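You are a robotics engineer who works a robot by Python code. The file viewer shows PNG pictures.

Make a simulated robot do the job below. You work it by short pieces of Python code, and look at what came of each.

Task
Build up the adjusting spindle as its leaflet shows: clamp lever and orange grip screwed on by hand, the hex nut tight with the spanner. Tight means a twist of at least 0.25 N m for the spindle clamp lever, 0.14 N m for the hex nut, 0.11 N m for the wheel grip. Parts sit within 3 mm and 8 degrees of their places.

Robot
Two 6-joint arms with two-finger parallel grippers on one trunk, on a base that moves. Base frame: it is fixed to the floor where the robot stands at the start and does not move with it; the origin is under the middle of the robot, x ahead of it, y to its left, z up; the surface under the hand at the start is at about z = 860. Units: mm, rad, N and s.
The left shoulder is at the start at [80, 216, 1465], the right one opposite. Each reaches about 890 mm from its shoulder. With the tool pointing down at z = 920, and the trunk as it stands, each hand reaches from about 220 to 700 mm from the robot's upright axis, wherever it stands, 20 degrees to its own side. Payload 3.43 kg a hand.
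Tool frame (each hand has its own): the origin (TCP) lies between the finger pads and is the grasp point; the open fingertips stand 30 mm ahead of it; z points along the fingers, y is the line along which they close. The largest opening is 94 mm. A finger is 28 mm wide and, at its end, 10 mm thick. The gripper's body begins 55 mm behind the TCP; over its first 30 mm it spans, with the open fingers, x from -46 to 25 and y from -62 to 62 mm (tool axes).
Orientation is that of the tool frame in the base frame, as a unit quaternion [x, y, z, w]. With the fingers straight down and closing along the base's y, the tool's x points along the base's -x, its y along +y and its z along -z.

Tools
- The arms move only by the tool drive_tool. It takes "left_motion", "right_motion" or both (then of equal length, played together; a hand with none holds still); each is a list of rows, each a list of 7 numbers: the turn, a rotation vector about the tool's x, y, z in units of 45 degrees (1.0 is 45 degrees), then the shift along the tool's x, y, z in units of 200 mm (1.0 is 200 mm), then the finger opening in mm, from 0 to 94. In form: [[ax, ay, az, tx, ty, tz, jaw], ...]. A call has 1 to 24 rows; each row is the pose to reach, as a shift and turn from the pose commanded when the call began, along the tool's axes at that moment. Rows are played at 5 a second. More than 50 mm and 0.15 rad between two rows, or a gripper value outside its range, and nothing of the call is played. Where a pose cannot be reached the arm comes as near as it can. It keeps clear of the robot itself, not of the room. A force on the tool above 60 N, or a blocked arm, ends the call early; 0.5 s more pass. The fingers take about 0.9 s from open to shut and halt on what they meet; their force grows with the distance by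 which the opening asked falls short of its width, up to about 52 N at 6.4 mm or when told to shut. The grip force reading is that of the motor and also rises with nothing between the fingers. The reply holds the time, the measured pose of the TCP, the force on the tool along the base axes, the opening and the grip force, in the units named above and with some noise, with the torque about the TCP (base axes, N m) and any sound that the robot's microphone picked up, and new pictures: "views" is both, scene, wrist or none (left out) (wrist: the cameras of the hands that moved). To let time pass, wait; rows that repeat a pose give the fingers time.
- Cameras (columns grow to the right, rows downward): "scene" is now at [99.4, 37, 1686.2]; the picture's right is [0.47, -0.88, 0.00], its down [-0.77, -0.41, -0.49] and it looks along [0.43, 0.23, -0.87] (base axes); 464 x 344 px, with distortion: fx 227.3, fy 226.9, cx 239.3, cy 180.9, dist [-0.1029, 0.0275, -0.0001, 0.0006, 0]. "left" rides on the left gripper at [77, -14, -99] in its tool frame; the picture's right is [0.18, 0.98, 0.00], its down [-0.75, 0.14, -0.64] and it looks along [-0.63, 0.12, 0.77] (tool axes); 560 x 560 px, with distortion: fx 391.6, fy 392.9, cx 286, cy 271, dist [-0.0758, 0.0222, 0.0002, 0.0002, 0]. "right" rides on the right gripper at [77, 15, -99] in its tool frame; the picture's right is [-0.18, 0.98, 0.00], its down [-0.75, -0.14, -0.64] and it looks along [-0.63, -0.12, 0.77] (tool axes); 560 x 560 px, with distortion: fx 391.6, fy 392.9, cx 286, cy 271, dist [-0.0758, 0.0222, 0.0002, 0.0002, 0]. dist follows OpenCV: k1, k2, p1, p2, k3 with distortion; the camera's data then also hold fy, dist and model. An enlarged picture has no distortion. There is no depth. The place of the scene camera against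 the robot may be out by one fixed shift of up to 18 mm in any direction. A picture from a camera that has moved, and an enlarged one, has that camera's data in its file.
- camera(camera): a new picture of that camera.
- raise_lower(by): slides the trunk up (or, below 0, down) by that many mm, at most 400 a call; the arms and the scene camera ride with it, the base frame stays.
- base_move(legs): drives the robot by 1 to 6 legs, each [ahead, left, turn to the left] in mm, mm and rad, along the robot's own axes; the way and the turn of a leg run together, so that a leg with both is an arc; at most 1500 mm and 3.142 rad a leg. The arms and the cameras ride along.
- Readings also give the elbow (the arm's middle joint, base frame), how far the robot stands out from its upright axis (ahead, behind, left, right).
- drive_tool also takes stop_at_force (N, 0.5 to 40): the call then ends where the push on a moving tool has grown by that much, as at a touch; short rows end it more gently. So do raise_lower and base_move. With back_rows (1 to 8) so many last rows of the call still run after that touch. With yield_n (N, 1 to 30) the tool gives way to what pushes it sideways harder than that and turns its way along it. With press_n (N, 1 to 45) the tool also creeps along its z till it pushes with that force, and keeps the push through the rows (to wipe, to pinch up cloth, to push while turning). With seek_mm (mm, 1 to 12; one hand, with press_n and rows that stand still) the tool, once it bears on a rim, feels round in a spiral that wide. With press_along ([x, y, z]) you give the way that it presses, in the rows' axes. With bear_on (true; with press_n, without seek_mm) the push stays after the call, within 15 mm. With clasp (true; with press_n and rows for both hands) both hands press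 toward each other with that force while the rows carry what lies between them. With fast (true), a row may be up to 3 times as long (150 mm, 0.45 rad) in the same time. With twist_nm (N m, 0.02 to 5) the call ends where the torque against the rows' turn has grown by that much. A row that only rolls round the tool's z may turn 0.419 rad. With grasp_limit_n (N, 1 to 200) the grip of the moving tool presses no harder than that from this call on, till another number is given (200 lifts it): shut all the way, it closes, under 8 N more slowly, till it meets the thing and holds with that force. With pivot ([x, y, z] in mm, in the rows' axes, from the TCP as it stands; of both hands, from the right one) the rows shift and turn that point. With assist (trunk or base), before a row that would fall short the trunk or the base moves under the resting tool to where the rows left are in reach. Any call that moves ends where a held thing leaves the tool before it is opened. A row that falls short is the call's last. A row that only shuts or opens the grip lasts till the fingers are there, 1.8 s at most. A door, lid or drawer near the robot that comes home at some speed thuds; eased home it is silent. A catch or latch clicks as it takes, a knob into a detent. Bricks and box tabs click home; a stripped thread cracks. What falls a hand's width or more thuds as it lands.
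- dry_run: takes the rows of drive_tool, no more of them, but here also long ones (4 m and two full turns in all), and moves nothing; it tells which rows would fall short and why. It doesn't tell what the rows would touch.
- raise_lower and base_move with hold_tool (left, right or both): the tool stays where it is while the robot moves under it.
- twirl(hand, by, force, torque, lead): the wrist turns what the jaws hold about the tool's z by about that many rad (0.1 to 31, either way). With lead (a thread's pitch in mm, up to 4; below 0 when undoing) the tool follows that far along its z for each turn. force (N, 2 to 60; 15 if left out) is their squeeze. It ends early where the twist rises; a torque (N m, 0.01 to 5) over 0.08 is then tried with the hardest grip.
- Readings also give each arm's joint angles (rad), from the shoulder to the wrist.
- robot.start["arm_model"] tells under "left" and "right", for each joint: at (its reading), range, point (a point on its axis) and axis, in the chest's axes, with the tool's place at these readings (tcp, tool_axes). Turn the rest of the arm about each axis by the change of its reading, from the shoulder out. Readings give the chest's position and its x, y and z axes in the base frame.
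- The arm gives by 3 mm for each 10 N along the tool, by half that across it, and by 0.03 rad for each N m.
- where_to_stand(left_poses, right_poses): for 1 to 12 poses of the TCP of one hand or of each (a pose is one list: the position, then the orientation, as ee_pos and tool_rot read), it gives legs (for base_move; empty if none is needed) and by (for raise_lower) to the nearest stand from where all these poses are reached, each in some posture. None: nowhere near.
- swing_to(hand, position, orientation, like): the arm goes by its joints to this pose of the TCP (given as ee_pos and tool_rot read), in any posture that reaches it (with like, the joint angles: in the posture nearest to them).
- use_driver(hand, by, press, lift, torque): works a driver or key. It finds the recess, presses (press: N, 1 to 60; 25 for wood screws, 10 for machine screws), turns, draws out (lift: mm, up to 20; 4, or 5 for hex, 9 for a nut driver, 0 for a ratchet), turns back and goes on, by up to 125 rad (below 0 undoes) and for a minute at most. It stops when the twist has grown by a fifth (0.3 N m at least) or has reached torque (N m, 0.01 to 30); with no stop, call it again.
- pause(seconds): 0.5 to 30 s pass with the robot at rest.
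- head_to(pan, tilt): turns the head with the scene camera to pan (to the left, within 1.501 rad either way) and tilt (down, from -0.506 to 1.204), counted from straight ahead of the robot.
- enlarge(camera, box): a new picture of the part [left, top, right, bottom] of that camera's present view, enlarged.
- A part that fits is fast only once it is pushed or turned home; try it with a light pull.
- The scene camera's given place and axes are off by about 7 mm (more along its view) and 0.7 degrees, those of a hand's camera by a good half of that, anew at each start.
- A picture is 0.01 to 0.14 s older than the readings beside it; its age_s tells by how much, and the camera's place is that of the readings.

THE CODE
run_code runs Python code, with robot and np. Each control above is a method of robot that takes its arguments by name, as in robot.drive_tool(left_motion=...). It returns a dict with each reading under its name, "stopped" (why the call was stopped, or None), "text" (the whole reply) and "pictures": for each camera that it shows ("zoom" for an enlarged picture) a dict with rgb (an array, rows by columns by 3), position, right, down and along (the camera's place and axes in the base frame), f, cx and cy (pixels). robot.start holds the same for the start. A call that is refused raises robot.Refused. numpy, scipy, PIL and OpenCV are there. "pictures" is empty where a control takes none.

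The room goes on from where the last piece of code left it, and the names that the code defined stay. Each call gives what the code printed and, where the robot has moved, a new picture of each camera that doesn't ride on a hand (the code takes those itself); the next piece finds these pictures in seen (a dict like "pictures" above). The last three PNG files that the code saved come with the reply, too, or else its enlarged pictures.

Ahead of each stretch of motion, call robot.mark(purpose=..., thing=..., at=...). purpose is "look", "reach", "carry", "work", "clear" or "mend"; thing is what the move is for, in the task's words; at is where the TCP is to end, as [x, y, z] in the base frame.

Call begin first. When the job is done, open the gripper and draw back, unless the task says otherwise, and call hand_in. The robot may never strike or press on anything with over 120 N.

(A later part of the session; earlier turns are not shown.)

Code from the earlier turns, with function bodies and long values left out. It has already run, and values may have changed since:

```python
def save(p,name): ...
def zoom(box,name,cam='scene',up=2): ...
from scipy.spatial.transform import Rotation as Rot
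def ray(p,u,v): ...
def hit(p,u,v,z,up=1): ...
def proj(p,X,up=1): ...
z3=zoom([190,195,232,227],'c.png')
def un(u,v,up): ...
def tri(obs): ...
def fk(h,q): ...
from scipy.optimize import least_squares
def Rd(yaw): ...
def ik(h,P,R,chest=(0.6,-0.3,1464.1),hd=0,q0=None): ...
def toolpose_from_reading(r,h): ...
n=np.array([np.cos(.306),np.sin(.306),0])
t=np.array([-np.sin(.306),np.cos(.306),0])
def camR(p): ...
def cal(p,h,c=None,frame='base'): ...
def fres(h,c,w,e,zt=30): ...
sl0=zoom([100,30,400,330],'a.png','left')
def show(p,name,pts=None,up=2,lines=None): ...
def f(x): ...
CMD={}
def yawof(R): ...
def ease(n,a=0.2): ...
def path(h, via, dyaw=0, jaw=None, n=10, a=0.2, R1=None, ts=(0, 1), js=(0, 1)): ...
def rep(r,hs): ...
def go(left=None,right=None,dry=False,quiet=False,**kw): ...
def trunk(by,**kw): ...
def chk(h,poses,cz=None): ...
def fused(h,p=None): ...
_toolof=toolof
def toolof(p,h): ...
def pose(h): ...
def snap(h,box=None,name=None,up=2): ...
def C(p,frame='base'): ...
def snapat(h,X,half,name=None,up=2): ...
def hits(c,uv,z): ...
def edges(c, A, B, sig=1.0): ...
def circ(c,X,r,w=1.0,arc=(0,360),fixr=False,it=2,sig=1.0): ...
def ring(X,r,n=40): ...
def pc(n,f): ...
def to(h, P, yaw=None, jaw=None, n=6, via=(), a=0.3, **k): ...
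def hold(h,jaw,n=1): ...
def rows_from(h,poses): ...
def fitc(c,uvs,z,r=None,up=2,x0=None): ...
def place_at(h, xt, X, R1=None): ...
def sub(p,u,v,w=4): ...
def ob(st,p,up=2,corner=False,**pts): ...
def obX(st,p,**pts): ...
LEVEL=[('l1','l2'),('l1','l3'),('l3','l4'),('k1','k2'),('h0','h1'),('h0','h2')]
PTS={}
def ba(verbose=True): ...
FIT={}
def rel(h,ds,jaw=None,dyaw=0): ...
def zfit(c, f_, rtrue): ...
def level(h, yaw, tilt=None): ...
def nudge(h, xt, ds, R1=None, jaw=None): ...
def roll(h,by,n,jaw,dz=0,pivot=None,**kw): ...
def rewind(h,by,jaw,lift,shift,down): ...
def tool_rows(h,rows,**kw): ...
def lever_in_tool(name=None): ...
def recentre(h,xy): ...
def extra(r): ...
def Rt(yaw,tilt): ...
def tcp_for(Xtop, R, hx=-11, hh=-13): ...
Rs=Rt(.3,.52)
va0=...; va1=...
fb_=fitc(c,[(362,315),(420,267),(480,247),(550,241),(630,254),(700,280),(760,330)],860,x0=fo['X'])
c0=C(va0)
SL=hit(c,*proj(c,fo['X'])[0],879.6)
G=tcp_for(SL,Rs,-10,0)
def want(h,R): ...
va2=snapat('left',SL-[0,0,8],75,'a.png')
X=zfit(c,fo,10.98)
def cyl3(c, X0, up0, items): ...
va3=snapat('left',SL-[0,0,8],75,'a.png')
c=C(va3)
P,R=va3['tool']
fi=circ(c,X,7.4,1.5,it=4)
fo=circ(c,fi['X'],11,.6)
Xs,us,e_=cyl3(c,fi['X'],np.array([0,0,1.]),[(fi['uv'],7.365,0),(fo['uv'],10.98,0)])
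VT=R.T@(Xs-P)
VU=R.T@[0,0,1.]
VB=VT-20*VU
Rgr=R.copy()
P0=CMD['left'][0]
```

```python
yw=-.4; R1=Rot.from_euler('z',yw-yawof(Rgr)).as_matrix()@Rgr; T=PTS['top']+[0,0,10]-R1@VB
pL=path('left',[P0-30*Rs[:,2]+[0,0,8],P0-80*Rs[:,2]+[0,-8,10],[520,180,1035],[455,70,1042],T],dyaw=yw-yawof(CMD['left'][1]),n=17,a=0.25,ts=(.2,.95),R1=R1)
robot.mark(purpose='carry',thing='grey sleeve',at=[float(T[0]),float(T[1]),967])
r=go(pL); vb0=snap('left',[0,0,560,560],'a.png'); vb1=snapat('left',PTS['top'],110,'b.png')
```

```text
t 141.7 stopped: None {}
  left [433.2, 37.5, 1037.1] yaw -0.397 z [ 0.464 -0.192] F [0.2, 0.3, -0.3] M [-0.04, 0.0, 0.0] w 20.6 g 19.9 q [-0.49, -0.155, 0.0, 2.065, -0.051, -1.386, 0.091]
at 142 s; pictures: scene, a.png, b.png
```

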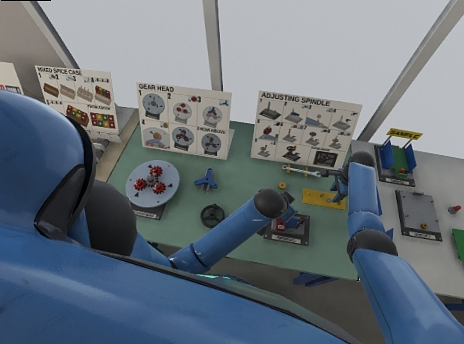

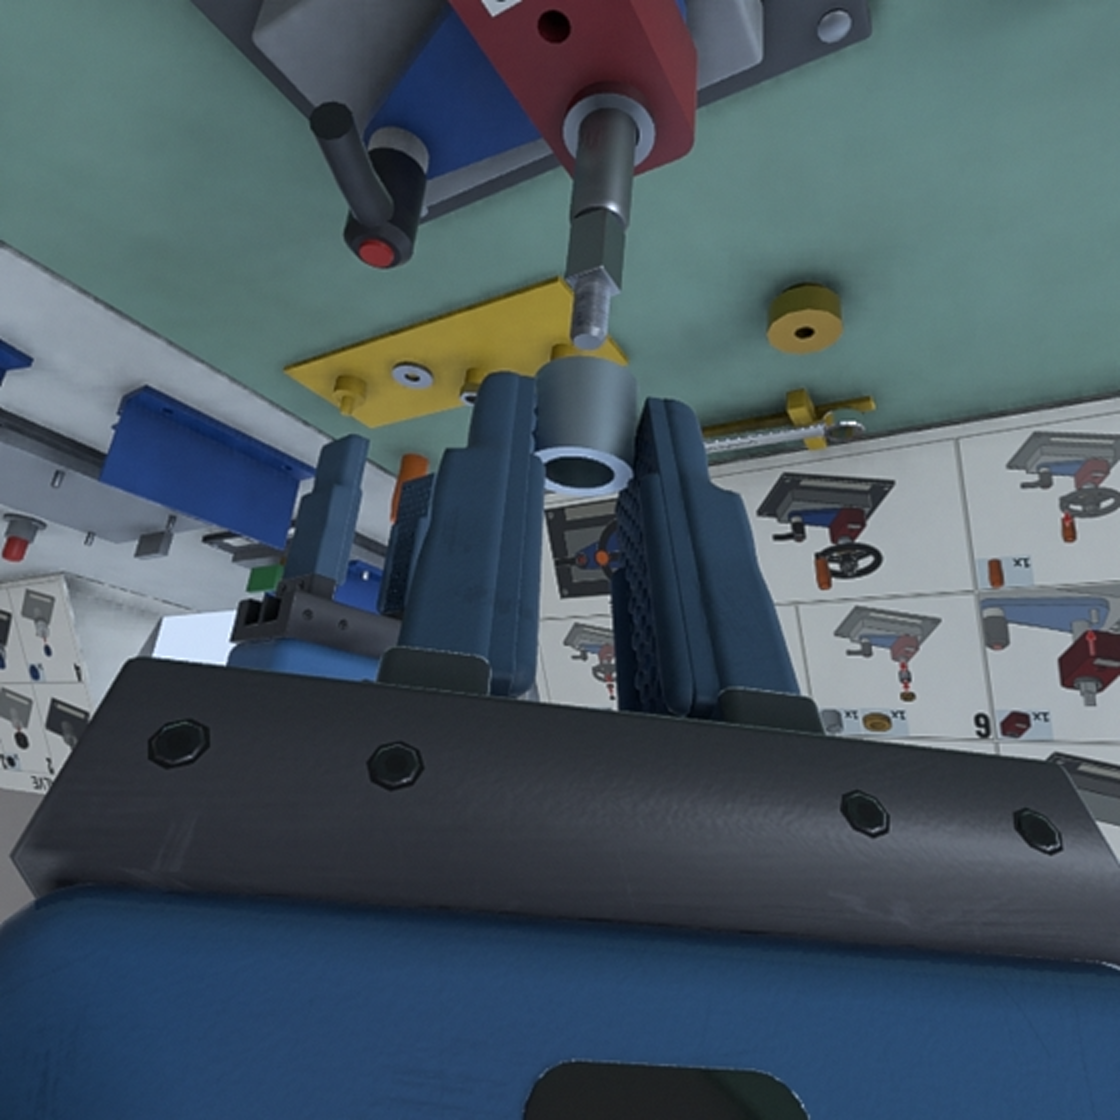

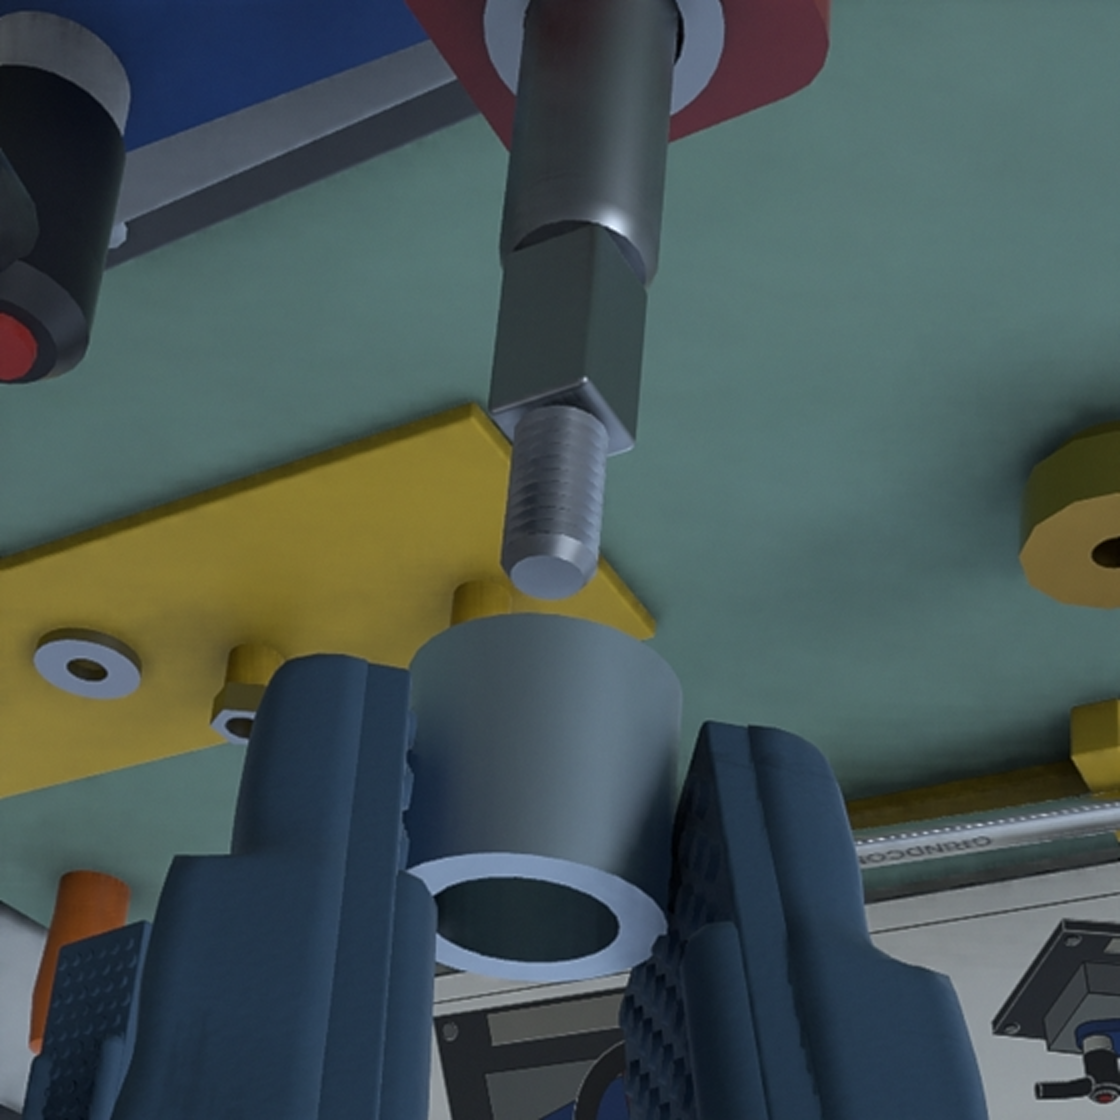

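```python
spn1=snap('left',[345,160,455,270],'c.png'); vb2=snapat('left',PTS['lev'],47); f_=circ(C(vb2),PTS['lev'],4.5,1.2,it=3); pc('lev',f_)
ob('l16',vb1,top=(548,576),k1=(474,412),wash=(87,669)); ob('l16',vb0,lev=(376,253),k2=(284,371))
ba(['top'])
P,R=FIT['l16']; vb3=snapat('left',P+R@VT-[0,0,8],75); vb3['tool']=(P,R); c=C(vb3); fi=circ(c,P+R@VT,7.4,.8,it=3); fo=circ(c,fi['X'],11,.6)
Xs,us,e_=cyl3(c,fi['X'],np.array([0,0,1.]),[(fi['uv'],7.365,0),(fo['uv'],10.98,0)]); print(R.T@(Xs-P),us,e_,R@VU)
B=Xs-20*(R@VU); e=PTS['top']-B; print('bottom',B,'err',e)
if np.linalg.norm(e[:2])<3:
    r=go(left=nudge('left',VB,[(e[0],e[1],z) for z in [-2,-10,-18,-22,-26,-30,-35,-40,-45,-55,-62,-65,-68,-71,-74]]),stop_at_force=5)
    vb4=snap('left',[130,50,430,350],'a.png'); P,R=vb4['tool']; print(P+R@VB)
```

```text
lev [466.17  -39.297 936.141] r 4.817 n 55 e 0.055
cost 178.77999086994203 173
[ 4.579 -2.941 -0.739 -5.366 -0.66  -2.408 -7.638 -4.242  5.654  3.637 -1.514  2.718 13.699  0.659] 
 [0.273 0.155 0.315 0.796 1.189 0.69  0.286 0.209 0.305 1.163 1.555 0.849 0.048 0.117]
[]
top [444.459  33.154 987.911] [0.214 0.182 0.282]
[-1.013 -0.062 21.481] [ 0.001 -0.002  1.   ] 0.053 [-0.001 -0.001  1.   ]
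bottom [444.269  33.799 999.257] err [  0.19   -0.645 -11.346]
t 145.9 stopped: stopped in row 15 (left hand): the force on the tool changed by as much as was asked; the commanded pose now lies on the row's line, as far along as the tool got {}
  left [435.1, 38.3, 968.7] yaw -0.397 z [ 0.464 -0.192] F [-0.6, 0.4, 0.6] M [-0.02, -0.05, 0.02] w 20.6 g 19.8 q [-0.49, -0.175, 0.0, 1.864, -0.054, -1.164, 0.105]
[444.767  33.944 929.332]
at 146 s; pictures: scene, c.png, a.png
```

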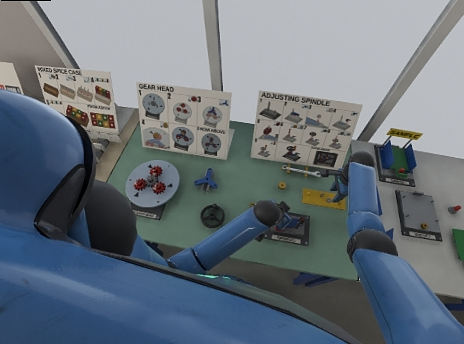

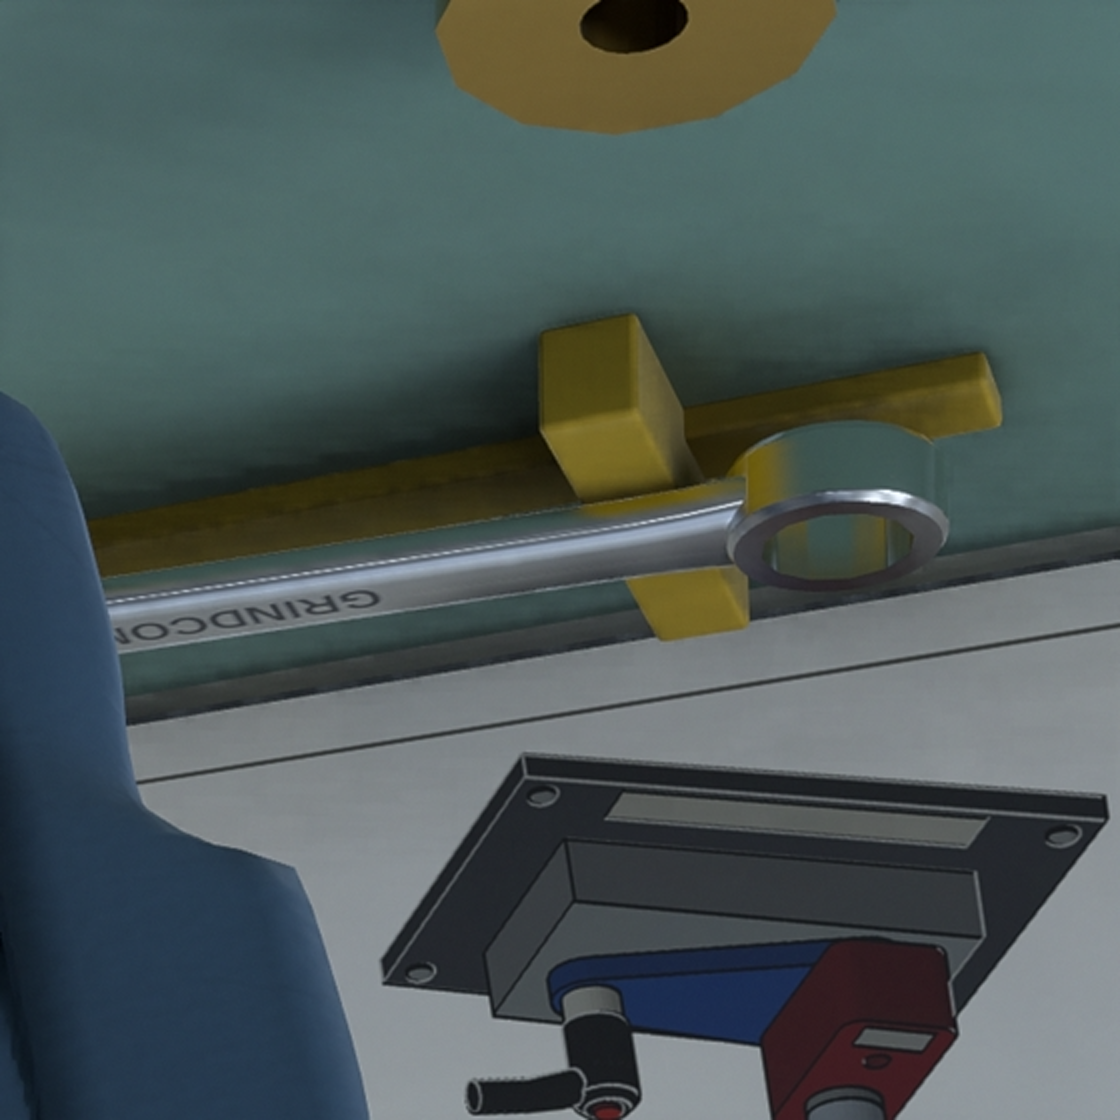

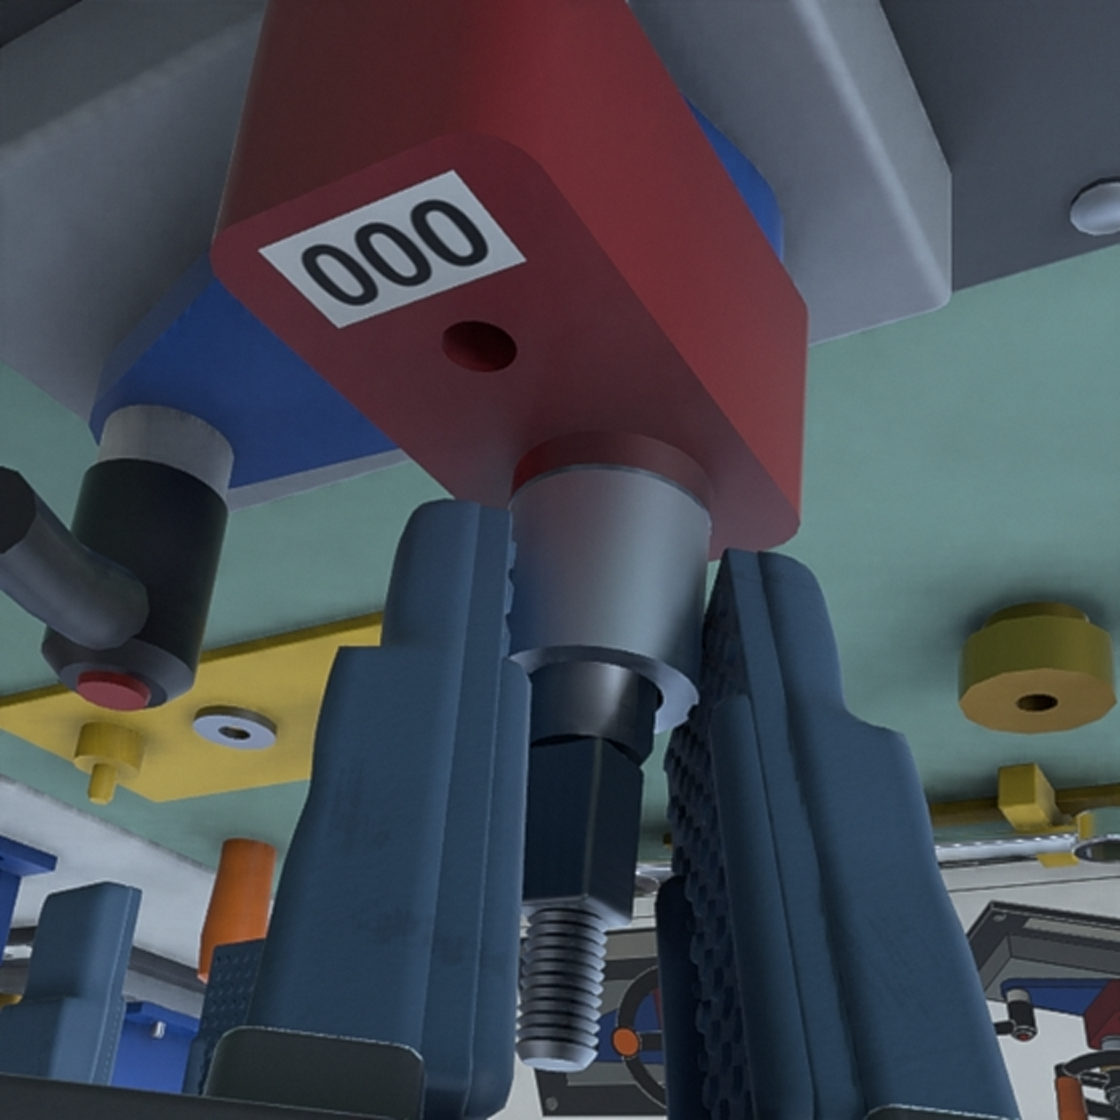

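```python
spn2=snap('left',[330,220,460,350]); grp1=snap('left',[150,245,245,340])
ob('l17',vb4,corner=True,d1=(258,250),d2=(454,169),d3=(527,260),d4=(339,328)); ob('l17',vb4,lev=(113,693),wash=(234,733))
robot.mark(purpose='clear',thing='grey sleeve',at=[410,50,1020])
r=go(left=hold('left',40,1),quiet=True)
RG=np.array([457.3,158.9,868]); P0,R0=CMD['left']
pL=path('left',[P0-45*R0[:,2],P0-68*R0[:,2]+[0,12,0],[440,135,1000],[RG[0],RG[1],935]],n=14,a=0.25,ts=(.25,.95),R1=Rd(-.2)); chk('left',pL); d=go(pL,dry=True)
if 'every row' in d['text']:
    robot.mark(purpose='reach',thing='brass ring',at=[457,159,892])
    r=go(pL); ga1=snapat('left',RG,60,'a.png'); c=C(ga1); fi=circ(c,RG,7.4,2.5,it=4); fo=circ(c,fi['X'],13,1,it=3); pc('in',fi);pc('out',fo)
    for z in (859,860,861): pc('bottom',circ(c,np.r_[fo['X'][:2],z],fo['r'],.7,arc=(110,230),fixr=True))
```

```text
left max err 0.0 min margin 0.295 q end [-0.148  0.068  0.     1.594  0.    -1.662 -0.052]
every row is in reach
t 149.9 stopped: None {}
  left [458.6, 156.5, 934.3] yaw -0.204 z [-0.002  0.   ] F [-0.6, -0.1, -0.3] M [-0.02, -0.01, 0.0] w 39.5 g 0.0 q [-0.154, 0.075, 0.0, 1.583, 0.0, -1.658, -0.049]
in [457.583 158.907 868.   ] r 7.369 n 90 e 0.018
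out [457.579 158.909 868.   ] r 13.949 n 90 e 0.025
bottom [457.969 158.943 859.   ] r 13.949 n 90 e 0.028
bottom [457.593 158.912 860.   ] r 13.949 n 90 e 0.022
bottom [457.215 158.883 861.   ] r 13.949 n 90 e 0.026
at 150 s; pictures: scene, a.png
```

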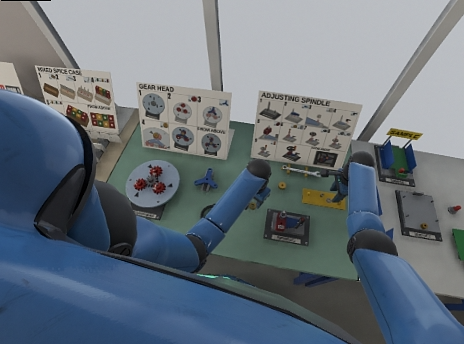

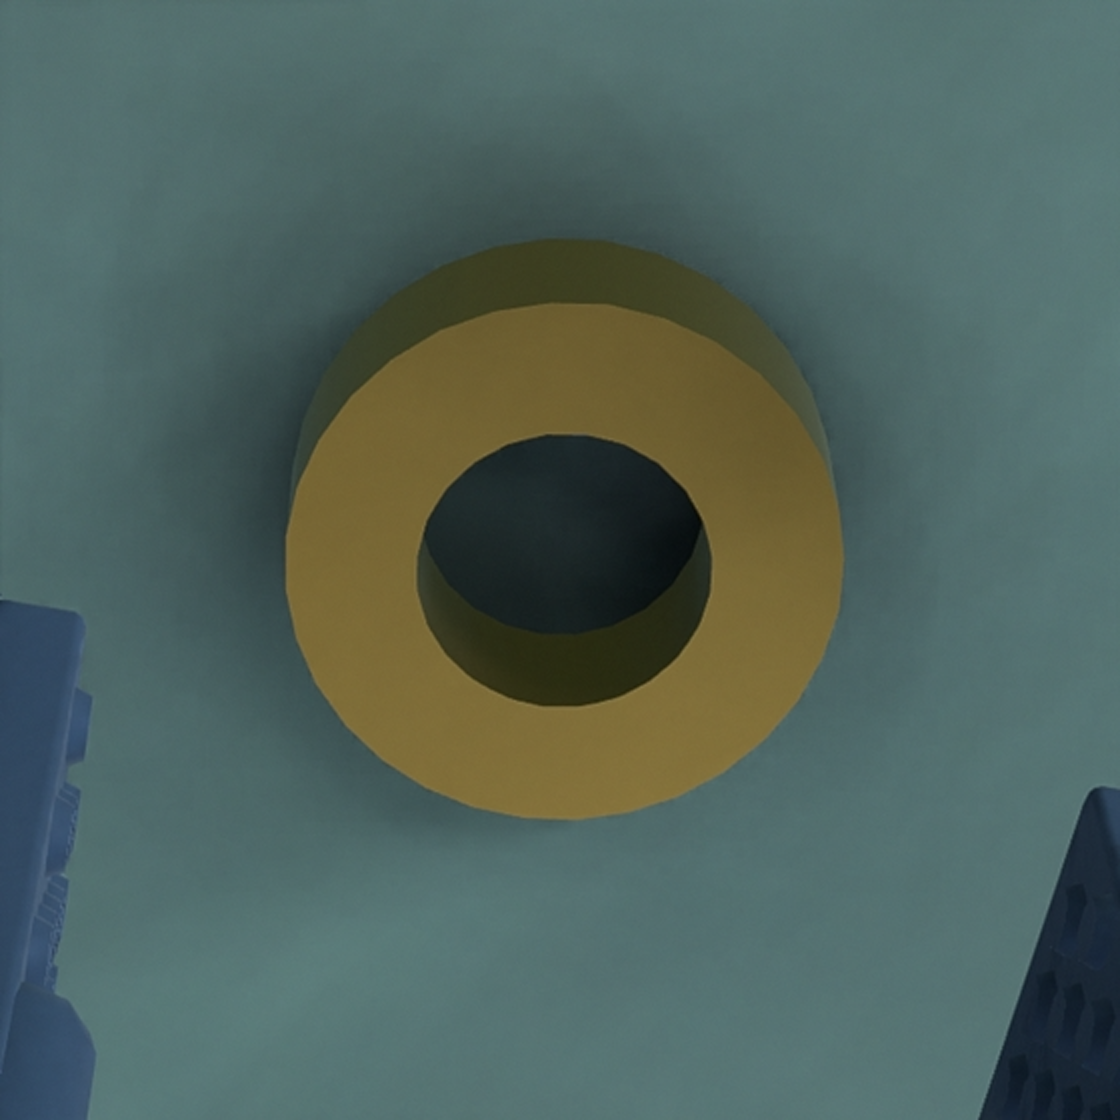

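```python
obX('l18',ga1,ring=fi['X']); G=np.r_[fi['X'][:2],891.5]
r=go(left=to('left',G,jaw=40,n=6,via=[G+[0,0,15]],R1=level('left',-.2)))
ga2=snapat('left',RG,60); c=C(ga2); P,R=ga2['tool']; f2=circ(c,fi['X'],7.37,2,it=4); x=R.T@(zfit(c,f2,7.37)-P); print(x,f2['n'])
assert abs(x[1])<3 and abs(x[0])<3 and 21<x[2]<26
r=go(left=hold('left',0,1),grasp_limit_n=22)
ga3=snapat('left',RG,60); c=C(ga3); P,R=ga3['tool']; f3=circ(c,f2['X'],7.37,2,it=4); GT=R.T@(zfit(c,f3,7.37)-P); print(GT,f3['n'],R[:2,2]); GB=GT+[0,0,8]
yw=-.2; T=PTS['top']+[0,0,24]-Rd(yw)@GB; P0=CMD['left'][0]
robot.mark(purpose='carry',thing='brass ring',at=[float(T[0]),float(T[1]),981])
pL=path('left',[P0+[0,-1,45],[455,125,1015],[450,80,1043],T],n=12,a=0.25,R1=Rd(yw)); chk('left',pL); d=go(pL,dry=True)
if 'every row' in d['text'] and r['left_width']>24:
    r=go(pL); gb0=snap('left',[100,0,460,360],'a.png'); gb1=snapat('left',PTS['top']+[0,0,10],80,'b.png')
```

```text
t 151.4 stopped: None {}
  left [455.7, 160.3, 891.0] yaw -0.204 z [-0.002  0.   ] F [-0.4, 0.3, 0.3] M [0.02, 0.03, 0.04] w 39.5 g 0.1 q [-0.148, 0.077, 0.0, 1.443, 0.0, -1.522, -0.056]
[-1.79  -0.075 23.639] 90
t 152.7 stopped: None {'left_mean force': [-0.27, -0.07, 0.35], 'right_mean force': [-0.09, 0.1, 0.0]}
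  left [455.8, 159.9, 891.3] yaw -0.204 z [-0.002  0.   ] F [-0.6, 0.0, 1.4] M [0.02, -0.01, -0.03] w 27.0 g 19.1 q [-0.148, 0.079, 0.0, 1.443, 0.0, -1.524, -0.054]
[-1.815 -0.083 24.033] 90 [-0.002  0.   ]
left max err 0.0 min margin 0.021 q end [-0.464  0.175  0.     1.804  0.    -1.979  0.264]
every row is in reach
t 155.5 stopped: None {}
  left [443.3, 33.5, 1042.5] yaw -0.202 z [-0.002  0.002] F [0.1, -1.0, 0.3] M [0.02, -0.02, -0.02] w 27.0 g 19.1 q [-0.466, 0.175, 0.0, 1.801, -0.002, -1.979, 0.262]
at 155 s; pictures: scene, a.png, b.png
```

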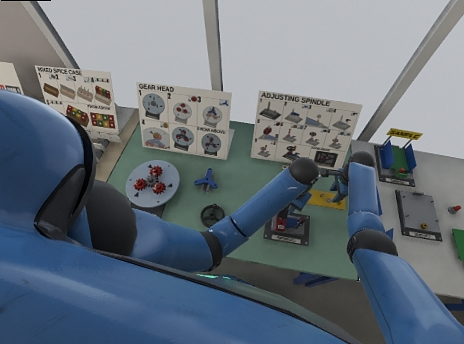

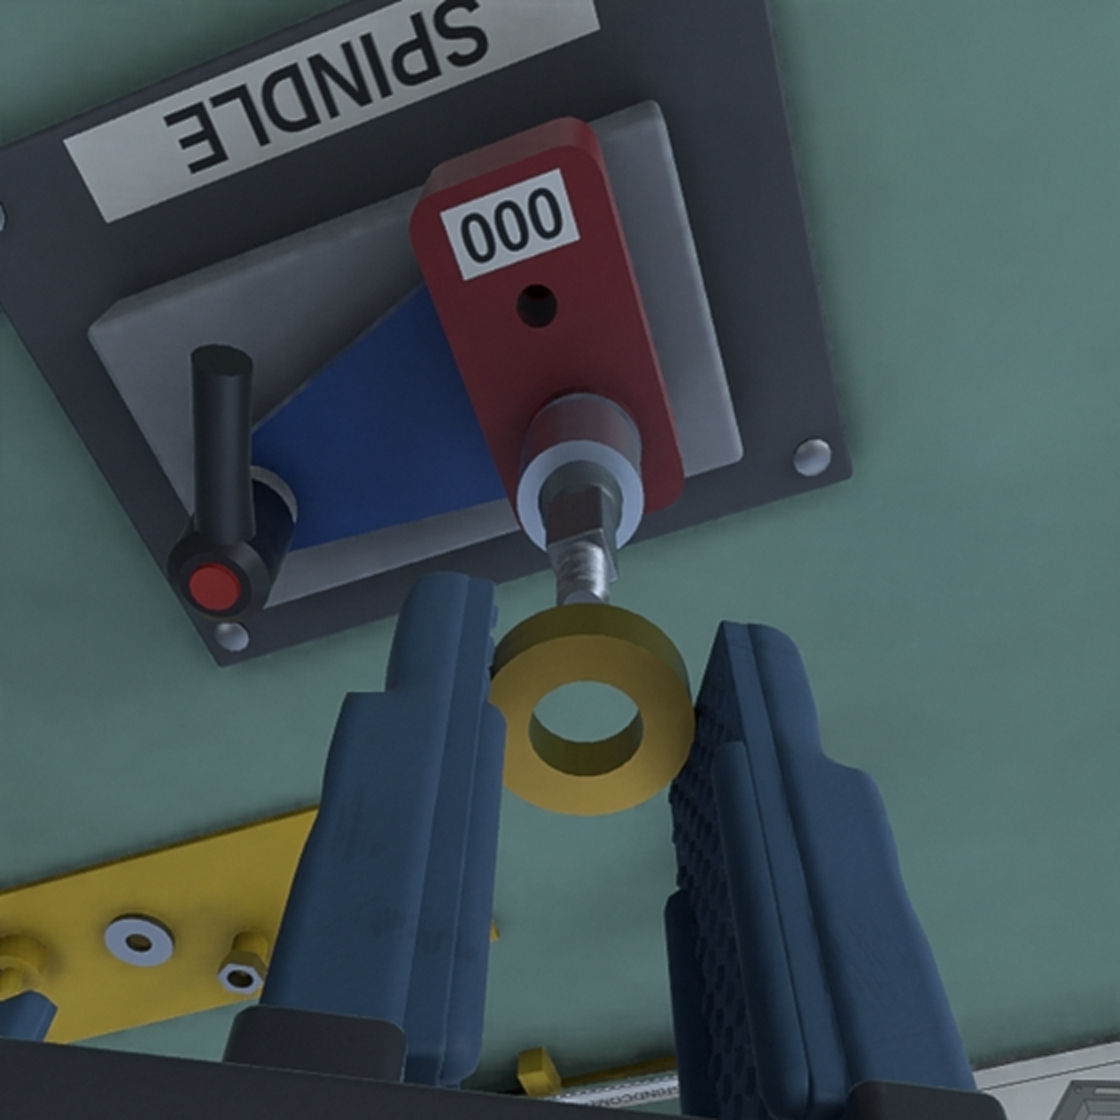

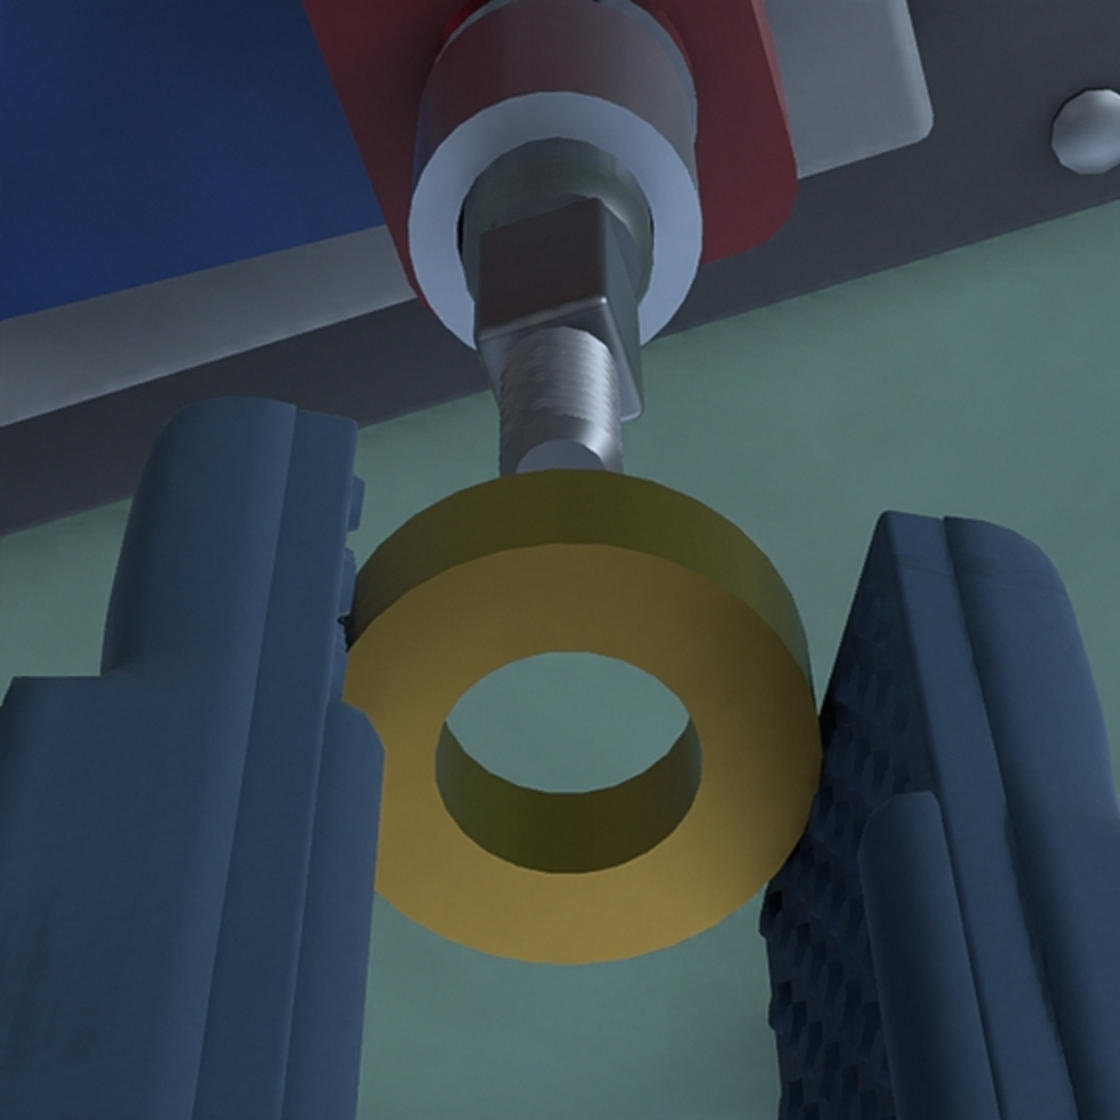

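```python
ob('l19',gb0,corner=True,l3=(64,140),l4=(107,223),l2=(600,28),d1=(440,212),d2=(559,168),d3=(580,238),d4=(465,280)); ob('l19',gb0,lev=(213,588),bfr=(232,636),wash=(139,942),nut=(240,978))
for k in ('d1','d2','d3','d4'): PTS[k]=np.array([408,22,925.])
LEVEL+= [('d1','d2'),('d1','d3'),('d1','d4')]
ba(['top','d1','d3'])
P,R=FIT['l19']; gb1['tool']=(P,R); c=C(gb1); f3=circ(c,P+R@GT,7.37,.8,it=3); print(R.T@(zfit(c,f3,7.37)-P)); pc('top',circ(c,PTS['top'],3,.4,arc=(110,230),fixr=True))
B=P+R@GB; e=PTS['top']-B; print('bottom',B,'err',e)
if np.linalg.norm(e[:2])<3:
    r=go(left=nudge('left',GB,[(e[0],e[1],z) for z in [-4,-20,-32,-36,-40,-44,-50,-55,-58,-61,-64,-66]]),stop_at_force=5)
    gb2=snap('left',[130,20,430,320],'a.png'); P,R=gb2['tool']; print(P+R@GB)
c=C(z3); print([hit(c,*uv,885,2) for uv in ((474,347),(527,135))], [hit(c,*uv,885,2) for uv in ((446,317),(505,322),(495,379),(437,372))],hit(c,392,350,885,2),hit(c,549,350,885,2),hit(c,200,375,875,2),hit(c,265,375,875,2))
```

```text
cost 194.39429300526018 204
[ 4.609 -2.89  -0.798 -5.059 -0.636 -2.251 -7.598 -4.271  5.612  3.472 -1.617  2.571 13.704  0.676] 
 [0.256 0.149 0.298 0.747 1.1   0.664 0.274 0.206 0.294 1.153 1.523 0.833 0.046 0.111]
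[]
d1 [403.954  10.397 924.969] [0.229 0.19  0.4  ]
d3 [408.278  33.813 924.975] [0.24  0.18  0.402]
top [444.446  33.137 987.995] [0.209 0.171 0.265]
[-1.606 -0.122 23.731]
top [444.295  33.362 987.995] r 3.0 n 88 e 0.024
bottom [ 445.003   33.527 1010.951] err [ -0.557  -0.39  -22.956]
t 159.2 stopped: stopped in row 12 (left hand): the force on the tool changed by as much as was asked; the commanded pose now lies on the row's line, as far along as the tool got {}
  left [441.9, 32.9, 982.4] yaw -0.204 z [-0.002  0.002] F [-0.2, 2.2, 0.3] M [0.07, 0.01, -0.03] w 27.0 g 19.6 q [-0.468, 0.141, 0.0, 1.648, -0.002, -1.792, 0.265]
[443.224  33.026 950.098]
[array([338.728, 279.786, 885.   ]), array([377.788, 292.664, 885.   ])] [array([341.199, 287.068, 885.   ]), array([345.295, 277.444, 885.   ]), array([335.377, 273.432, 885.   ]), array([331.7  , 283.038, 885.   ])] [331.466 292.141 885.   ] [344.455 267.921 885.   ] [314.218 322.688 875.   ] [319.647 312.566 875.   ]
at 159 s; pictures: scene, a.png
```

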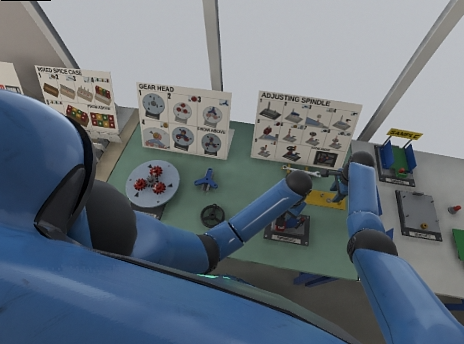

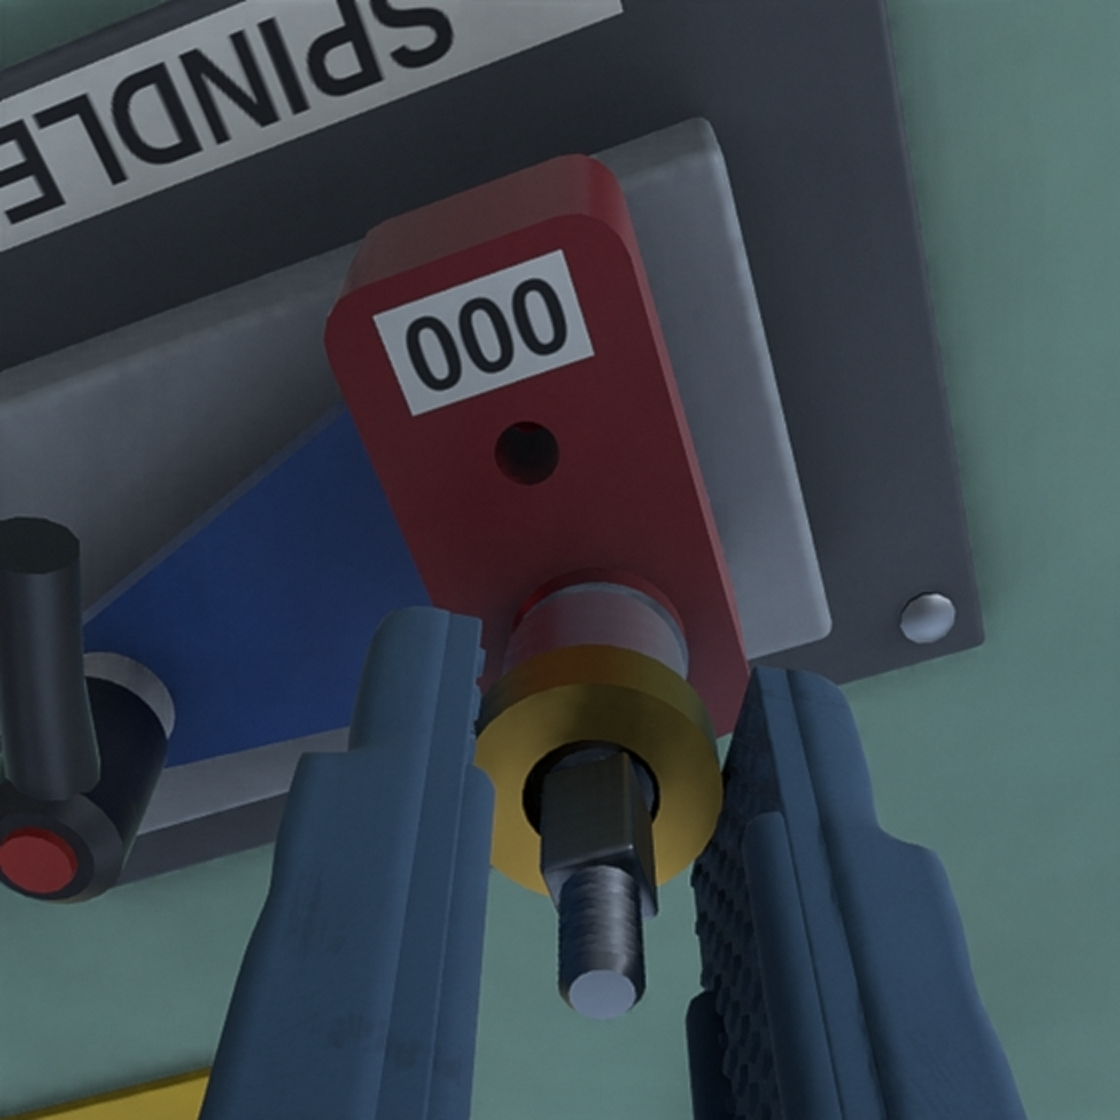

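```python
ob('l20',gb2,corner=True,l2=(623,12),d1=(373,316),d2=(562,249),d3=(594,355),d4=(413,416)); ob('l20',gb2,lev=(37,865),top=(603,994))
WH=np.array([339,279.,880]); P0=CMD['left'][0]
for zend in (950,902):
    pL=path('left',[P0+[0,0,45],[430,150,1025],[370,265,985],[WH[0],WH[1],zend]],dyaw=.55,jaw=40,n=16,a=.25,ts=(.2,.9)); chk('left',pL); d=go(pL,dry=True)
def Q(R): return Rot.from_matrix(R).as_quat().tolist()
print(robot.where_to_stand(left_poses=[[339,279,902]+Q(Rd(.35)),[339,279,950]+Q(Rd(.35)),[444,33,1040]+Q(Rd(-1.27))])['text'])
print(robot.where_to_stand(left_poses=[[339,279,902]+Q(Rd(.35)),[339,279,950]+Q(Rd(.35)),[444,33,1040]+Q(Rd(-1.27))],right_poses=[[631,-116,892]+Q(Rd(-1.1)),[636,-80,900]+Q(Rd(-1.1)),[444,33,1035]+Q(Rd(0))])['text'])
```

```text
left max err 0.0 min margin 0.055 q end [ 0.236 -0.245  0.     1.956 -0.001 -1.714  0.11 ]
every row is in reach
left max err 0.0 min margin 0.054 q end [ 0.236 -0.239  0.     1.8   -0.001 -1.564  0.11 ]
every row is in reach
legs: []
by: 0.0
legs: [[150.0, 0.0, 0.0], [0.0, 0.0, 0.262]]
by: 0.0
at 159 s; pictures: scene
```

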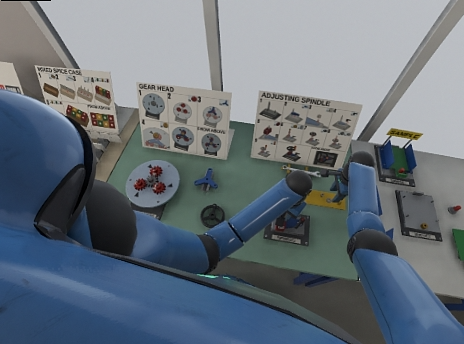

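```python
robot.mark(purpose='clear',thing='brass ring',at=[442,33,1028])
r=go(left=hold('left',40,1),quiet=True)
pL=path('left',[P0+[0,0,30],P0+[0,1,48],[425,150,1025],[365,262,985],[WH[0],WH[1],945]],dyaw=.55,jaw=40,n=16,a=.25,ts=(.2,.9),R1=Rd(.35)); d=go(pL,dry=True); print(np.array([p[0] for p in pL[:6]]))
if 'every row' in d['text']:
    robot.mark(purpose='reach',thing='handwheel',at=[339,279,902])
    r=go(pL); ha1=snapat('left',WH,145,'a.png'); ha2=snapat('left',WH,60,'b.png')
```

```text
every row is in reach
[[ 441.545   33.401  989.435]
 [ 441.545   33.401 1003.359]
 [ 441.545   33.894 1026.555]
 [ 440.844   42.171 1029.946]
 [ 438.107   66.365 1029.173]
 [ 433.835   99.051 1027.902]]
t 163.7 stopped: None {}
  left [340.0, 279.4, 943.6] yaw 0.346 z [ 0.003 -0.004] F [0.2, 0.9, 0.1] M [0.01, -0.04, -0.02] w 39.9 g 0.0 q [0.239, -0.248, 0.0, 1.939, 0.003, -1.689, 0.106]
at 164 s; pictures: scene, a.png, b.png
```

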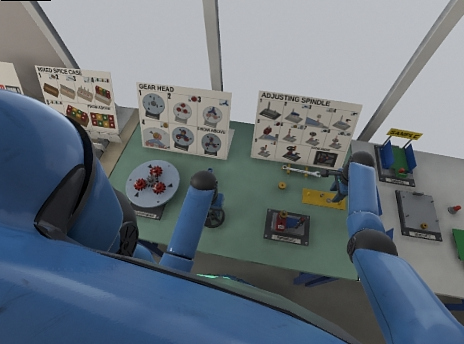

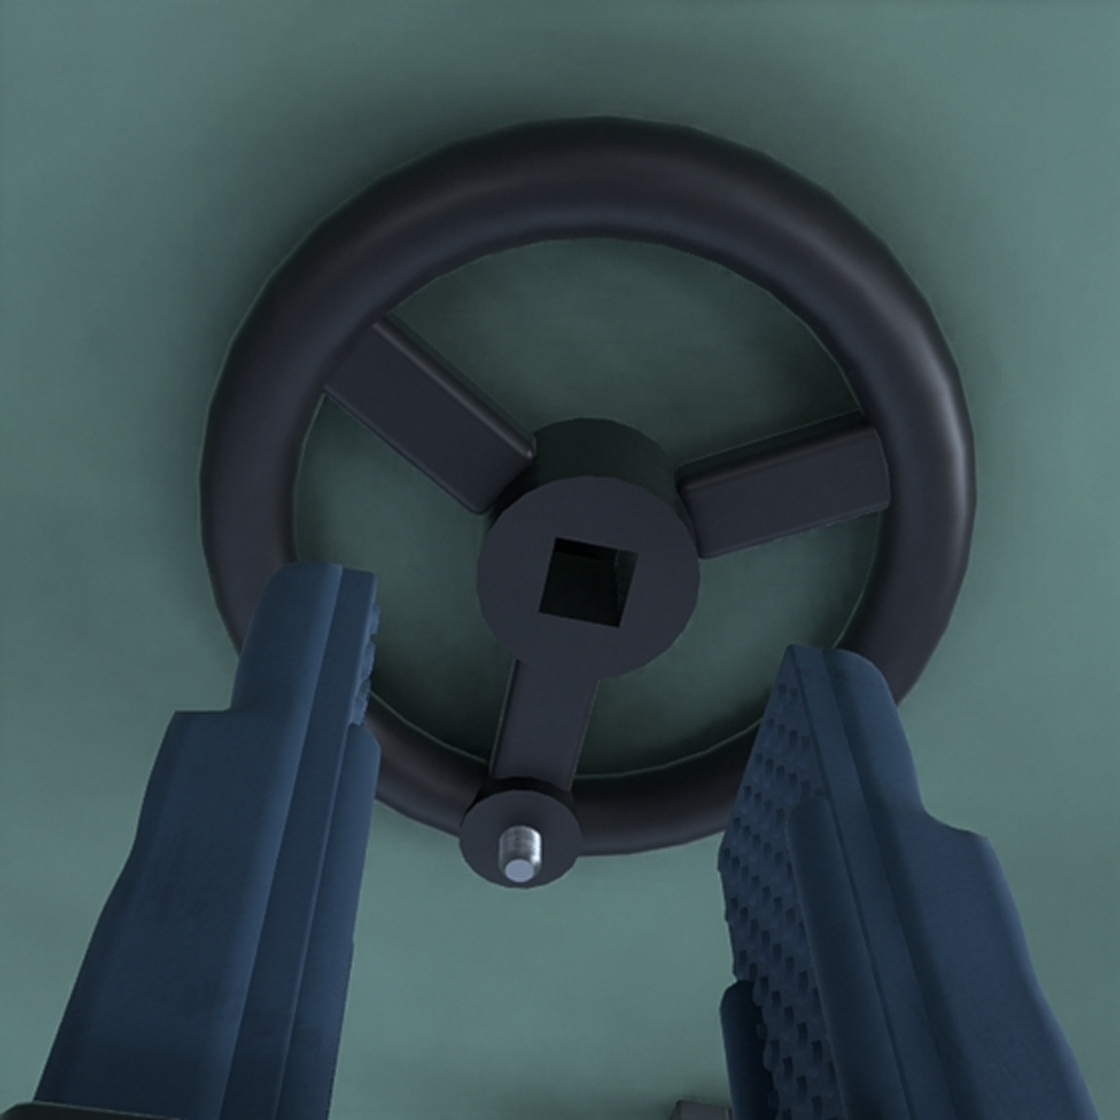

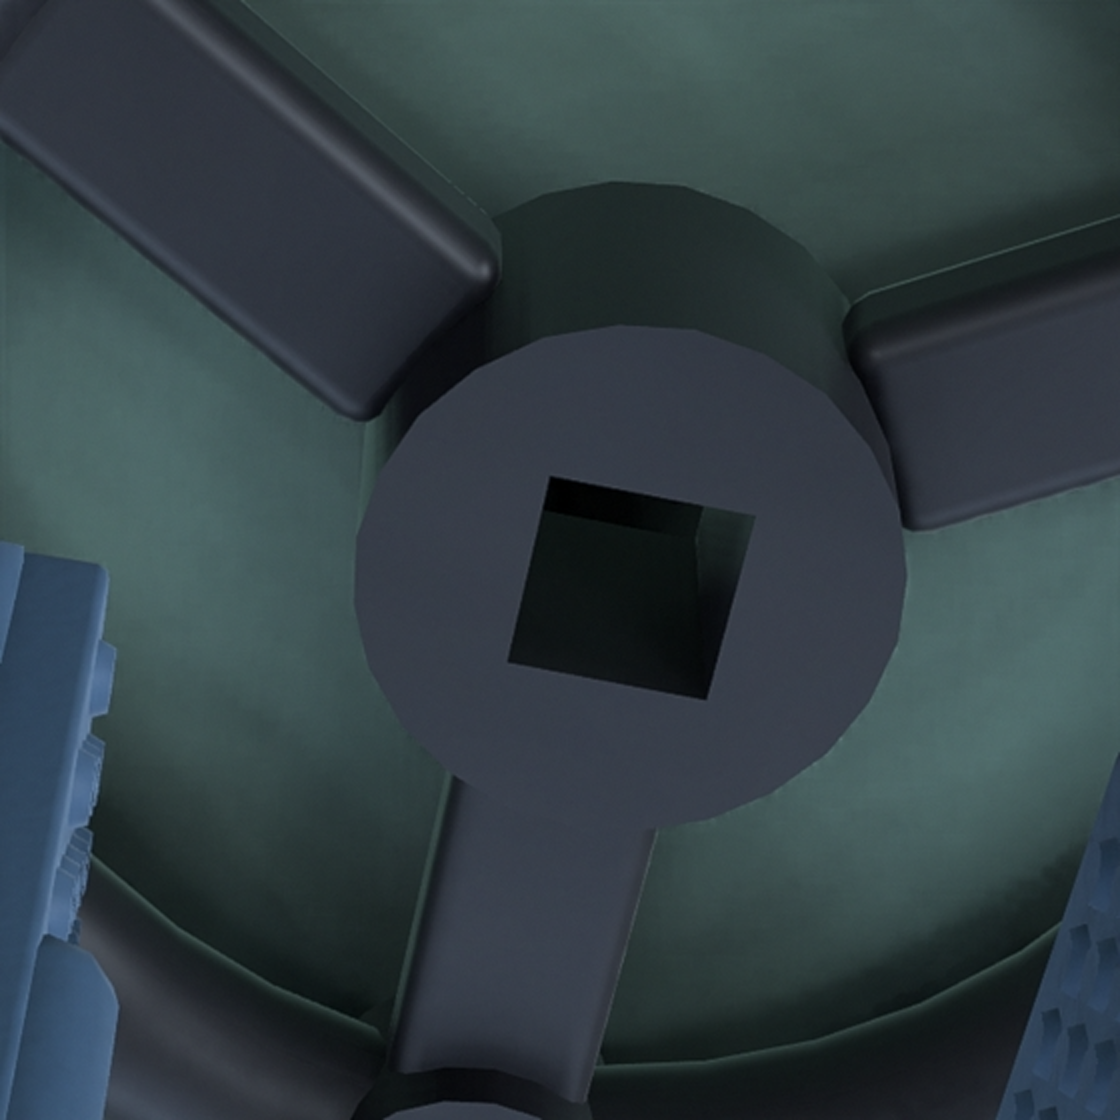

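```python
c=C(ha2); SQ=[(549,476),(755,516),(707,700),(508,661)]
hb=fitc(c,[(495,217),(550,193),(618,182),(686,186),(748,210),(800,248),(840,295)],860,x0=WH); print('bottom',hb, fitc(c,[(495,217),(550,193),(618,182),(686,186),(748,210),(800,248),(840,295)],860,14,x0=WH))
for z in (876,878,880):
    f_=circ(c,hit(c,630,590,z,2),14,.7,arc=(60,330)); pc('hub',f_); Qs=np.array([hit(c,*uv,z,2) for uv in SQ]); print(Qs.mean(0),np.linalg.norm(Qs-np.roll(Qs,1,0),axis=1),[np.degrees(np.arctan2(*(Qs[i]-Qs[i-1])[[1,0]])).round(2)%90 for i in range(4)])
# spokes' top: their silhouette edges on the far side must be 6 mm from lines through the axis
c1=C(ha1)
for z in (868,870,872,874,876):
    out=[]
    for a,b in (((10,147),(340,412)),((935,528),(1115,475)),((170,0),(480,265)),((880,350),(1118,275)),((455,785),(400,1040)),((655,830),(590,1090))):
        A=hit(c,*a,z,2);B=hit(c,*b,z,2); d_=(B-A)/np.linalg.norm(B-A); out.append(abs(np.cross(d_,hb[0]-A)[2]))
    print(z,np.array(out))
sl0['cam']='left'; sl0['tool']=(np.array([400,374,999.7]),_toolof(sl0,'left')[1])
print('wheel stud',tri([(C(sl0),189,185,2),(c1,519,869,2)]),'boss',tri([(C(sl0),201,172,2),(c1,520,840,2)]))
for z in (865,868,871): print(z,fitc(c1,[(200,500),(250,310),(400,167),(590,118),(780,170),(930,315),(975,500),(905,690),(600,854)],z,x0=WH),fitc(c1,[(297,500),(400,300),(590,237),(780,300),(878,520),(600,775)],z,x0=WH))
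```

```text
bottom (array([338.756, 282.495, 860.   ]), 13.42, 0.036) (array([339.374, 282.692, 860.   ]), 14.0, 0.076)
hub [340.093 283.254 876.   ] r 14.076 n 88 e 0.043
[340.106 283.286 876.   ] [10.483 10.596 10.584 10.618] [np.float64(19.03), np.float64(18.790000000000006), np.float64(19.15), np.float64(18.239999999999995)]
hub [339.239 282.68  878.   ] r 13.908 n 88 e 0.043
[339.249 282.712 878.   ] [10.358 10.469 10.458 10.491] [np.float64(19.03), np.float64(18.790000000000006), np.float64(19.15), np.float64(18.239999999999995)]
hub [338.384 282.106 880.   ] r 13.741 n 88 e 0.043
[338.393 282.138 880.   ] [10.233 10.343 10.332 10.365] [np.float64(19.03), np.float64(18.790000000000006), np.float64(19.15), np.float64(18.239999999999995)]
868 [6.52  7.044 4.094 3.274 5.597 5.792]
870 [5.758 6.03  4.731 4.169 5.781 5.486]
872 [4.996 5.015 5.368 5.063 5.965 5.18 ]
874 [4.233 4.001 6.005 5.958 6.148 4.874]
876 [3.471 2.986 6.641 6.853 6.332 4.567]
wheel stud (array([381.279, 296.529, 880.964]), [0.42, 0.42]) boss (array([381.091, 296.481, 874.375]), [0.41, 0.41])
865 (array([340.795, 283.519, 865.   ]), 50.62, 0.23) (array([339.51 , 282.996, 865.   ]), 37.72, 0.224)
868 (array([339.578, 282.707, 868.   ]), 49.77, 0.226) (array([338.314, 282.193, 868.   ]), 37.09, 0.22)
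871 (array([338.361, 281.896, 871.   ]), 48.92, 0.222) (array([337.119, 281.39 , 871.   ]), 36.46, 0.216)
at 164 s; pictures: none, as the robot has not moved
```

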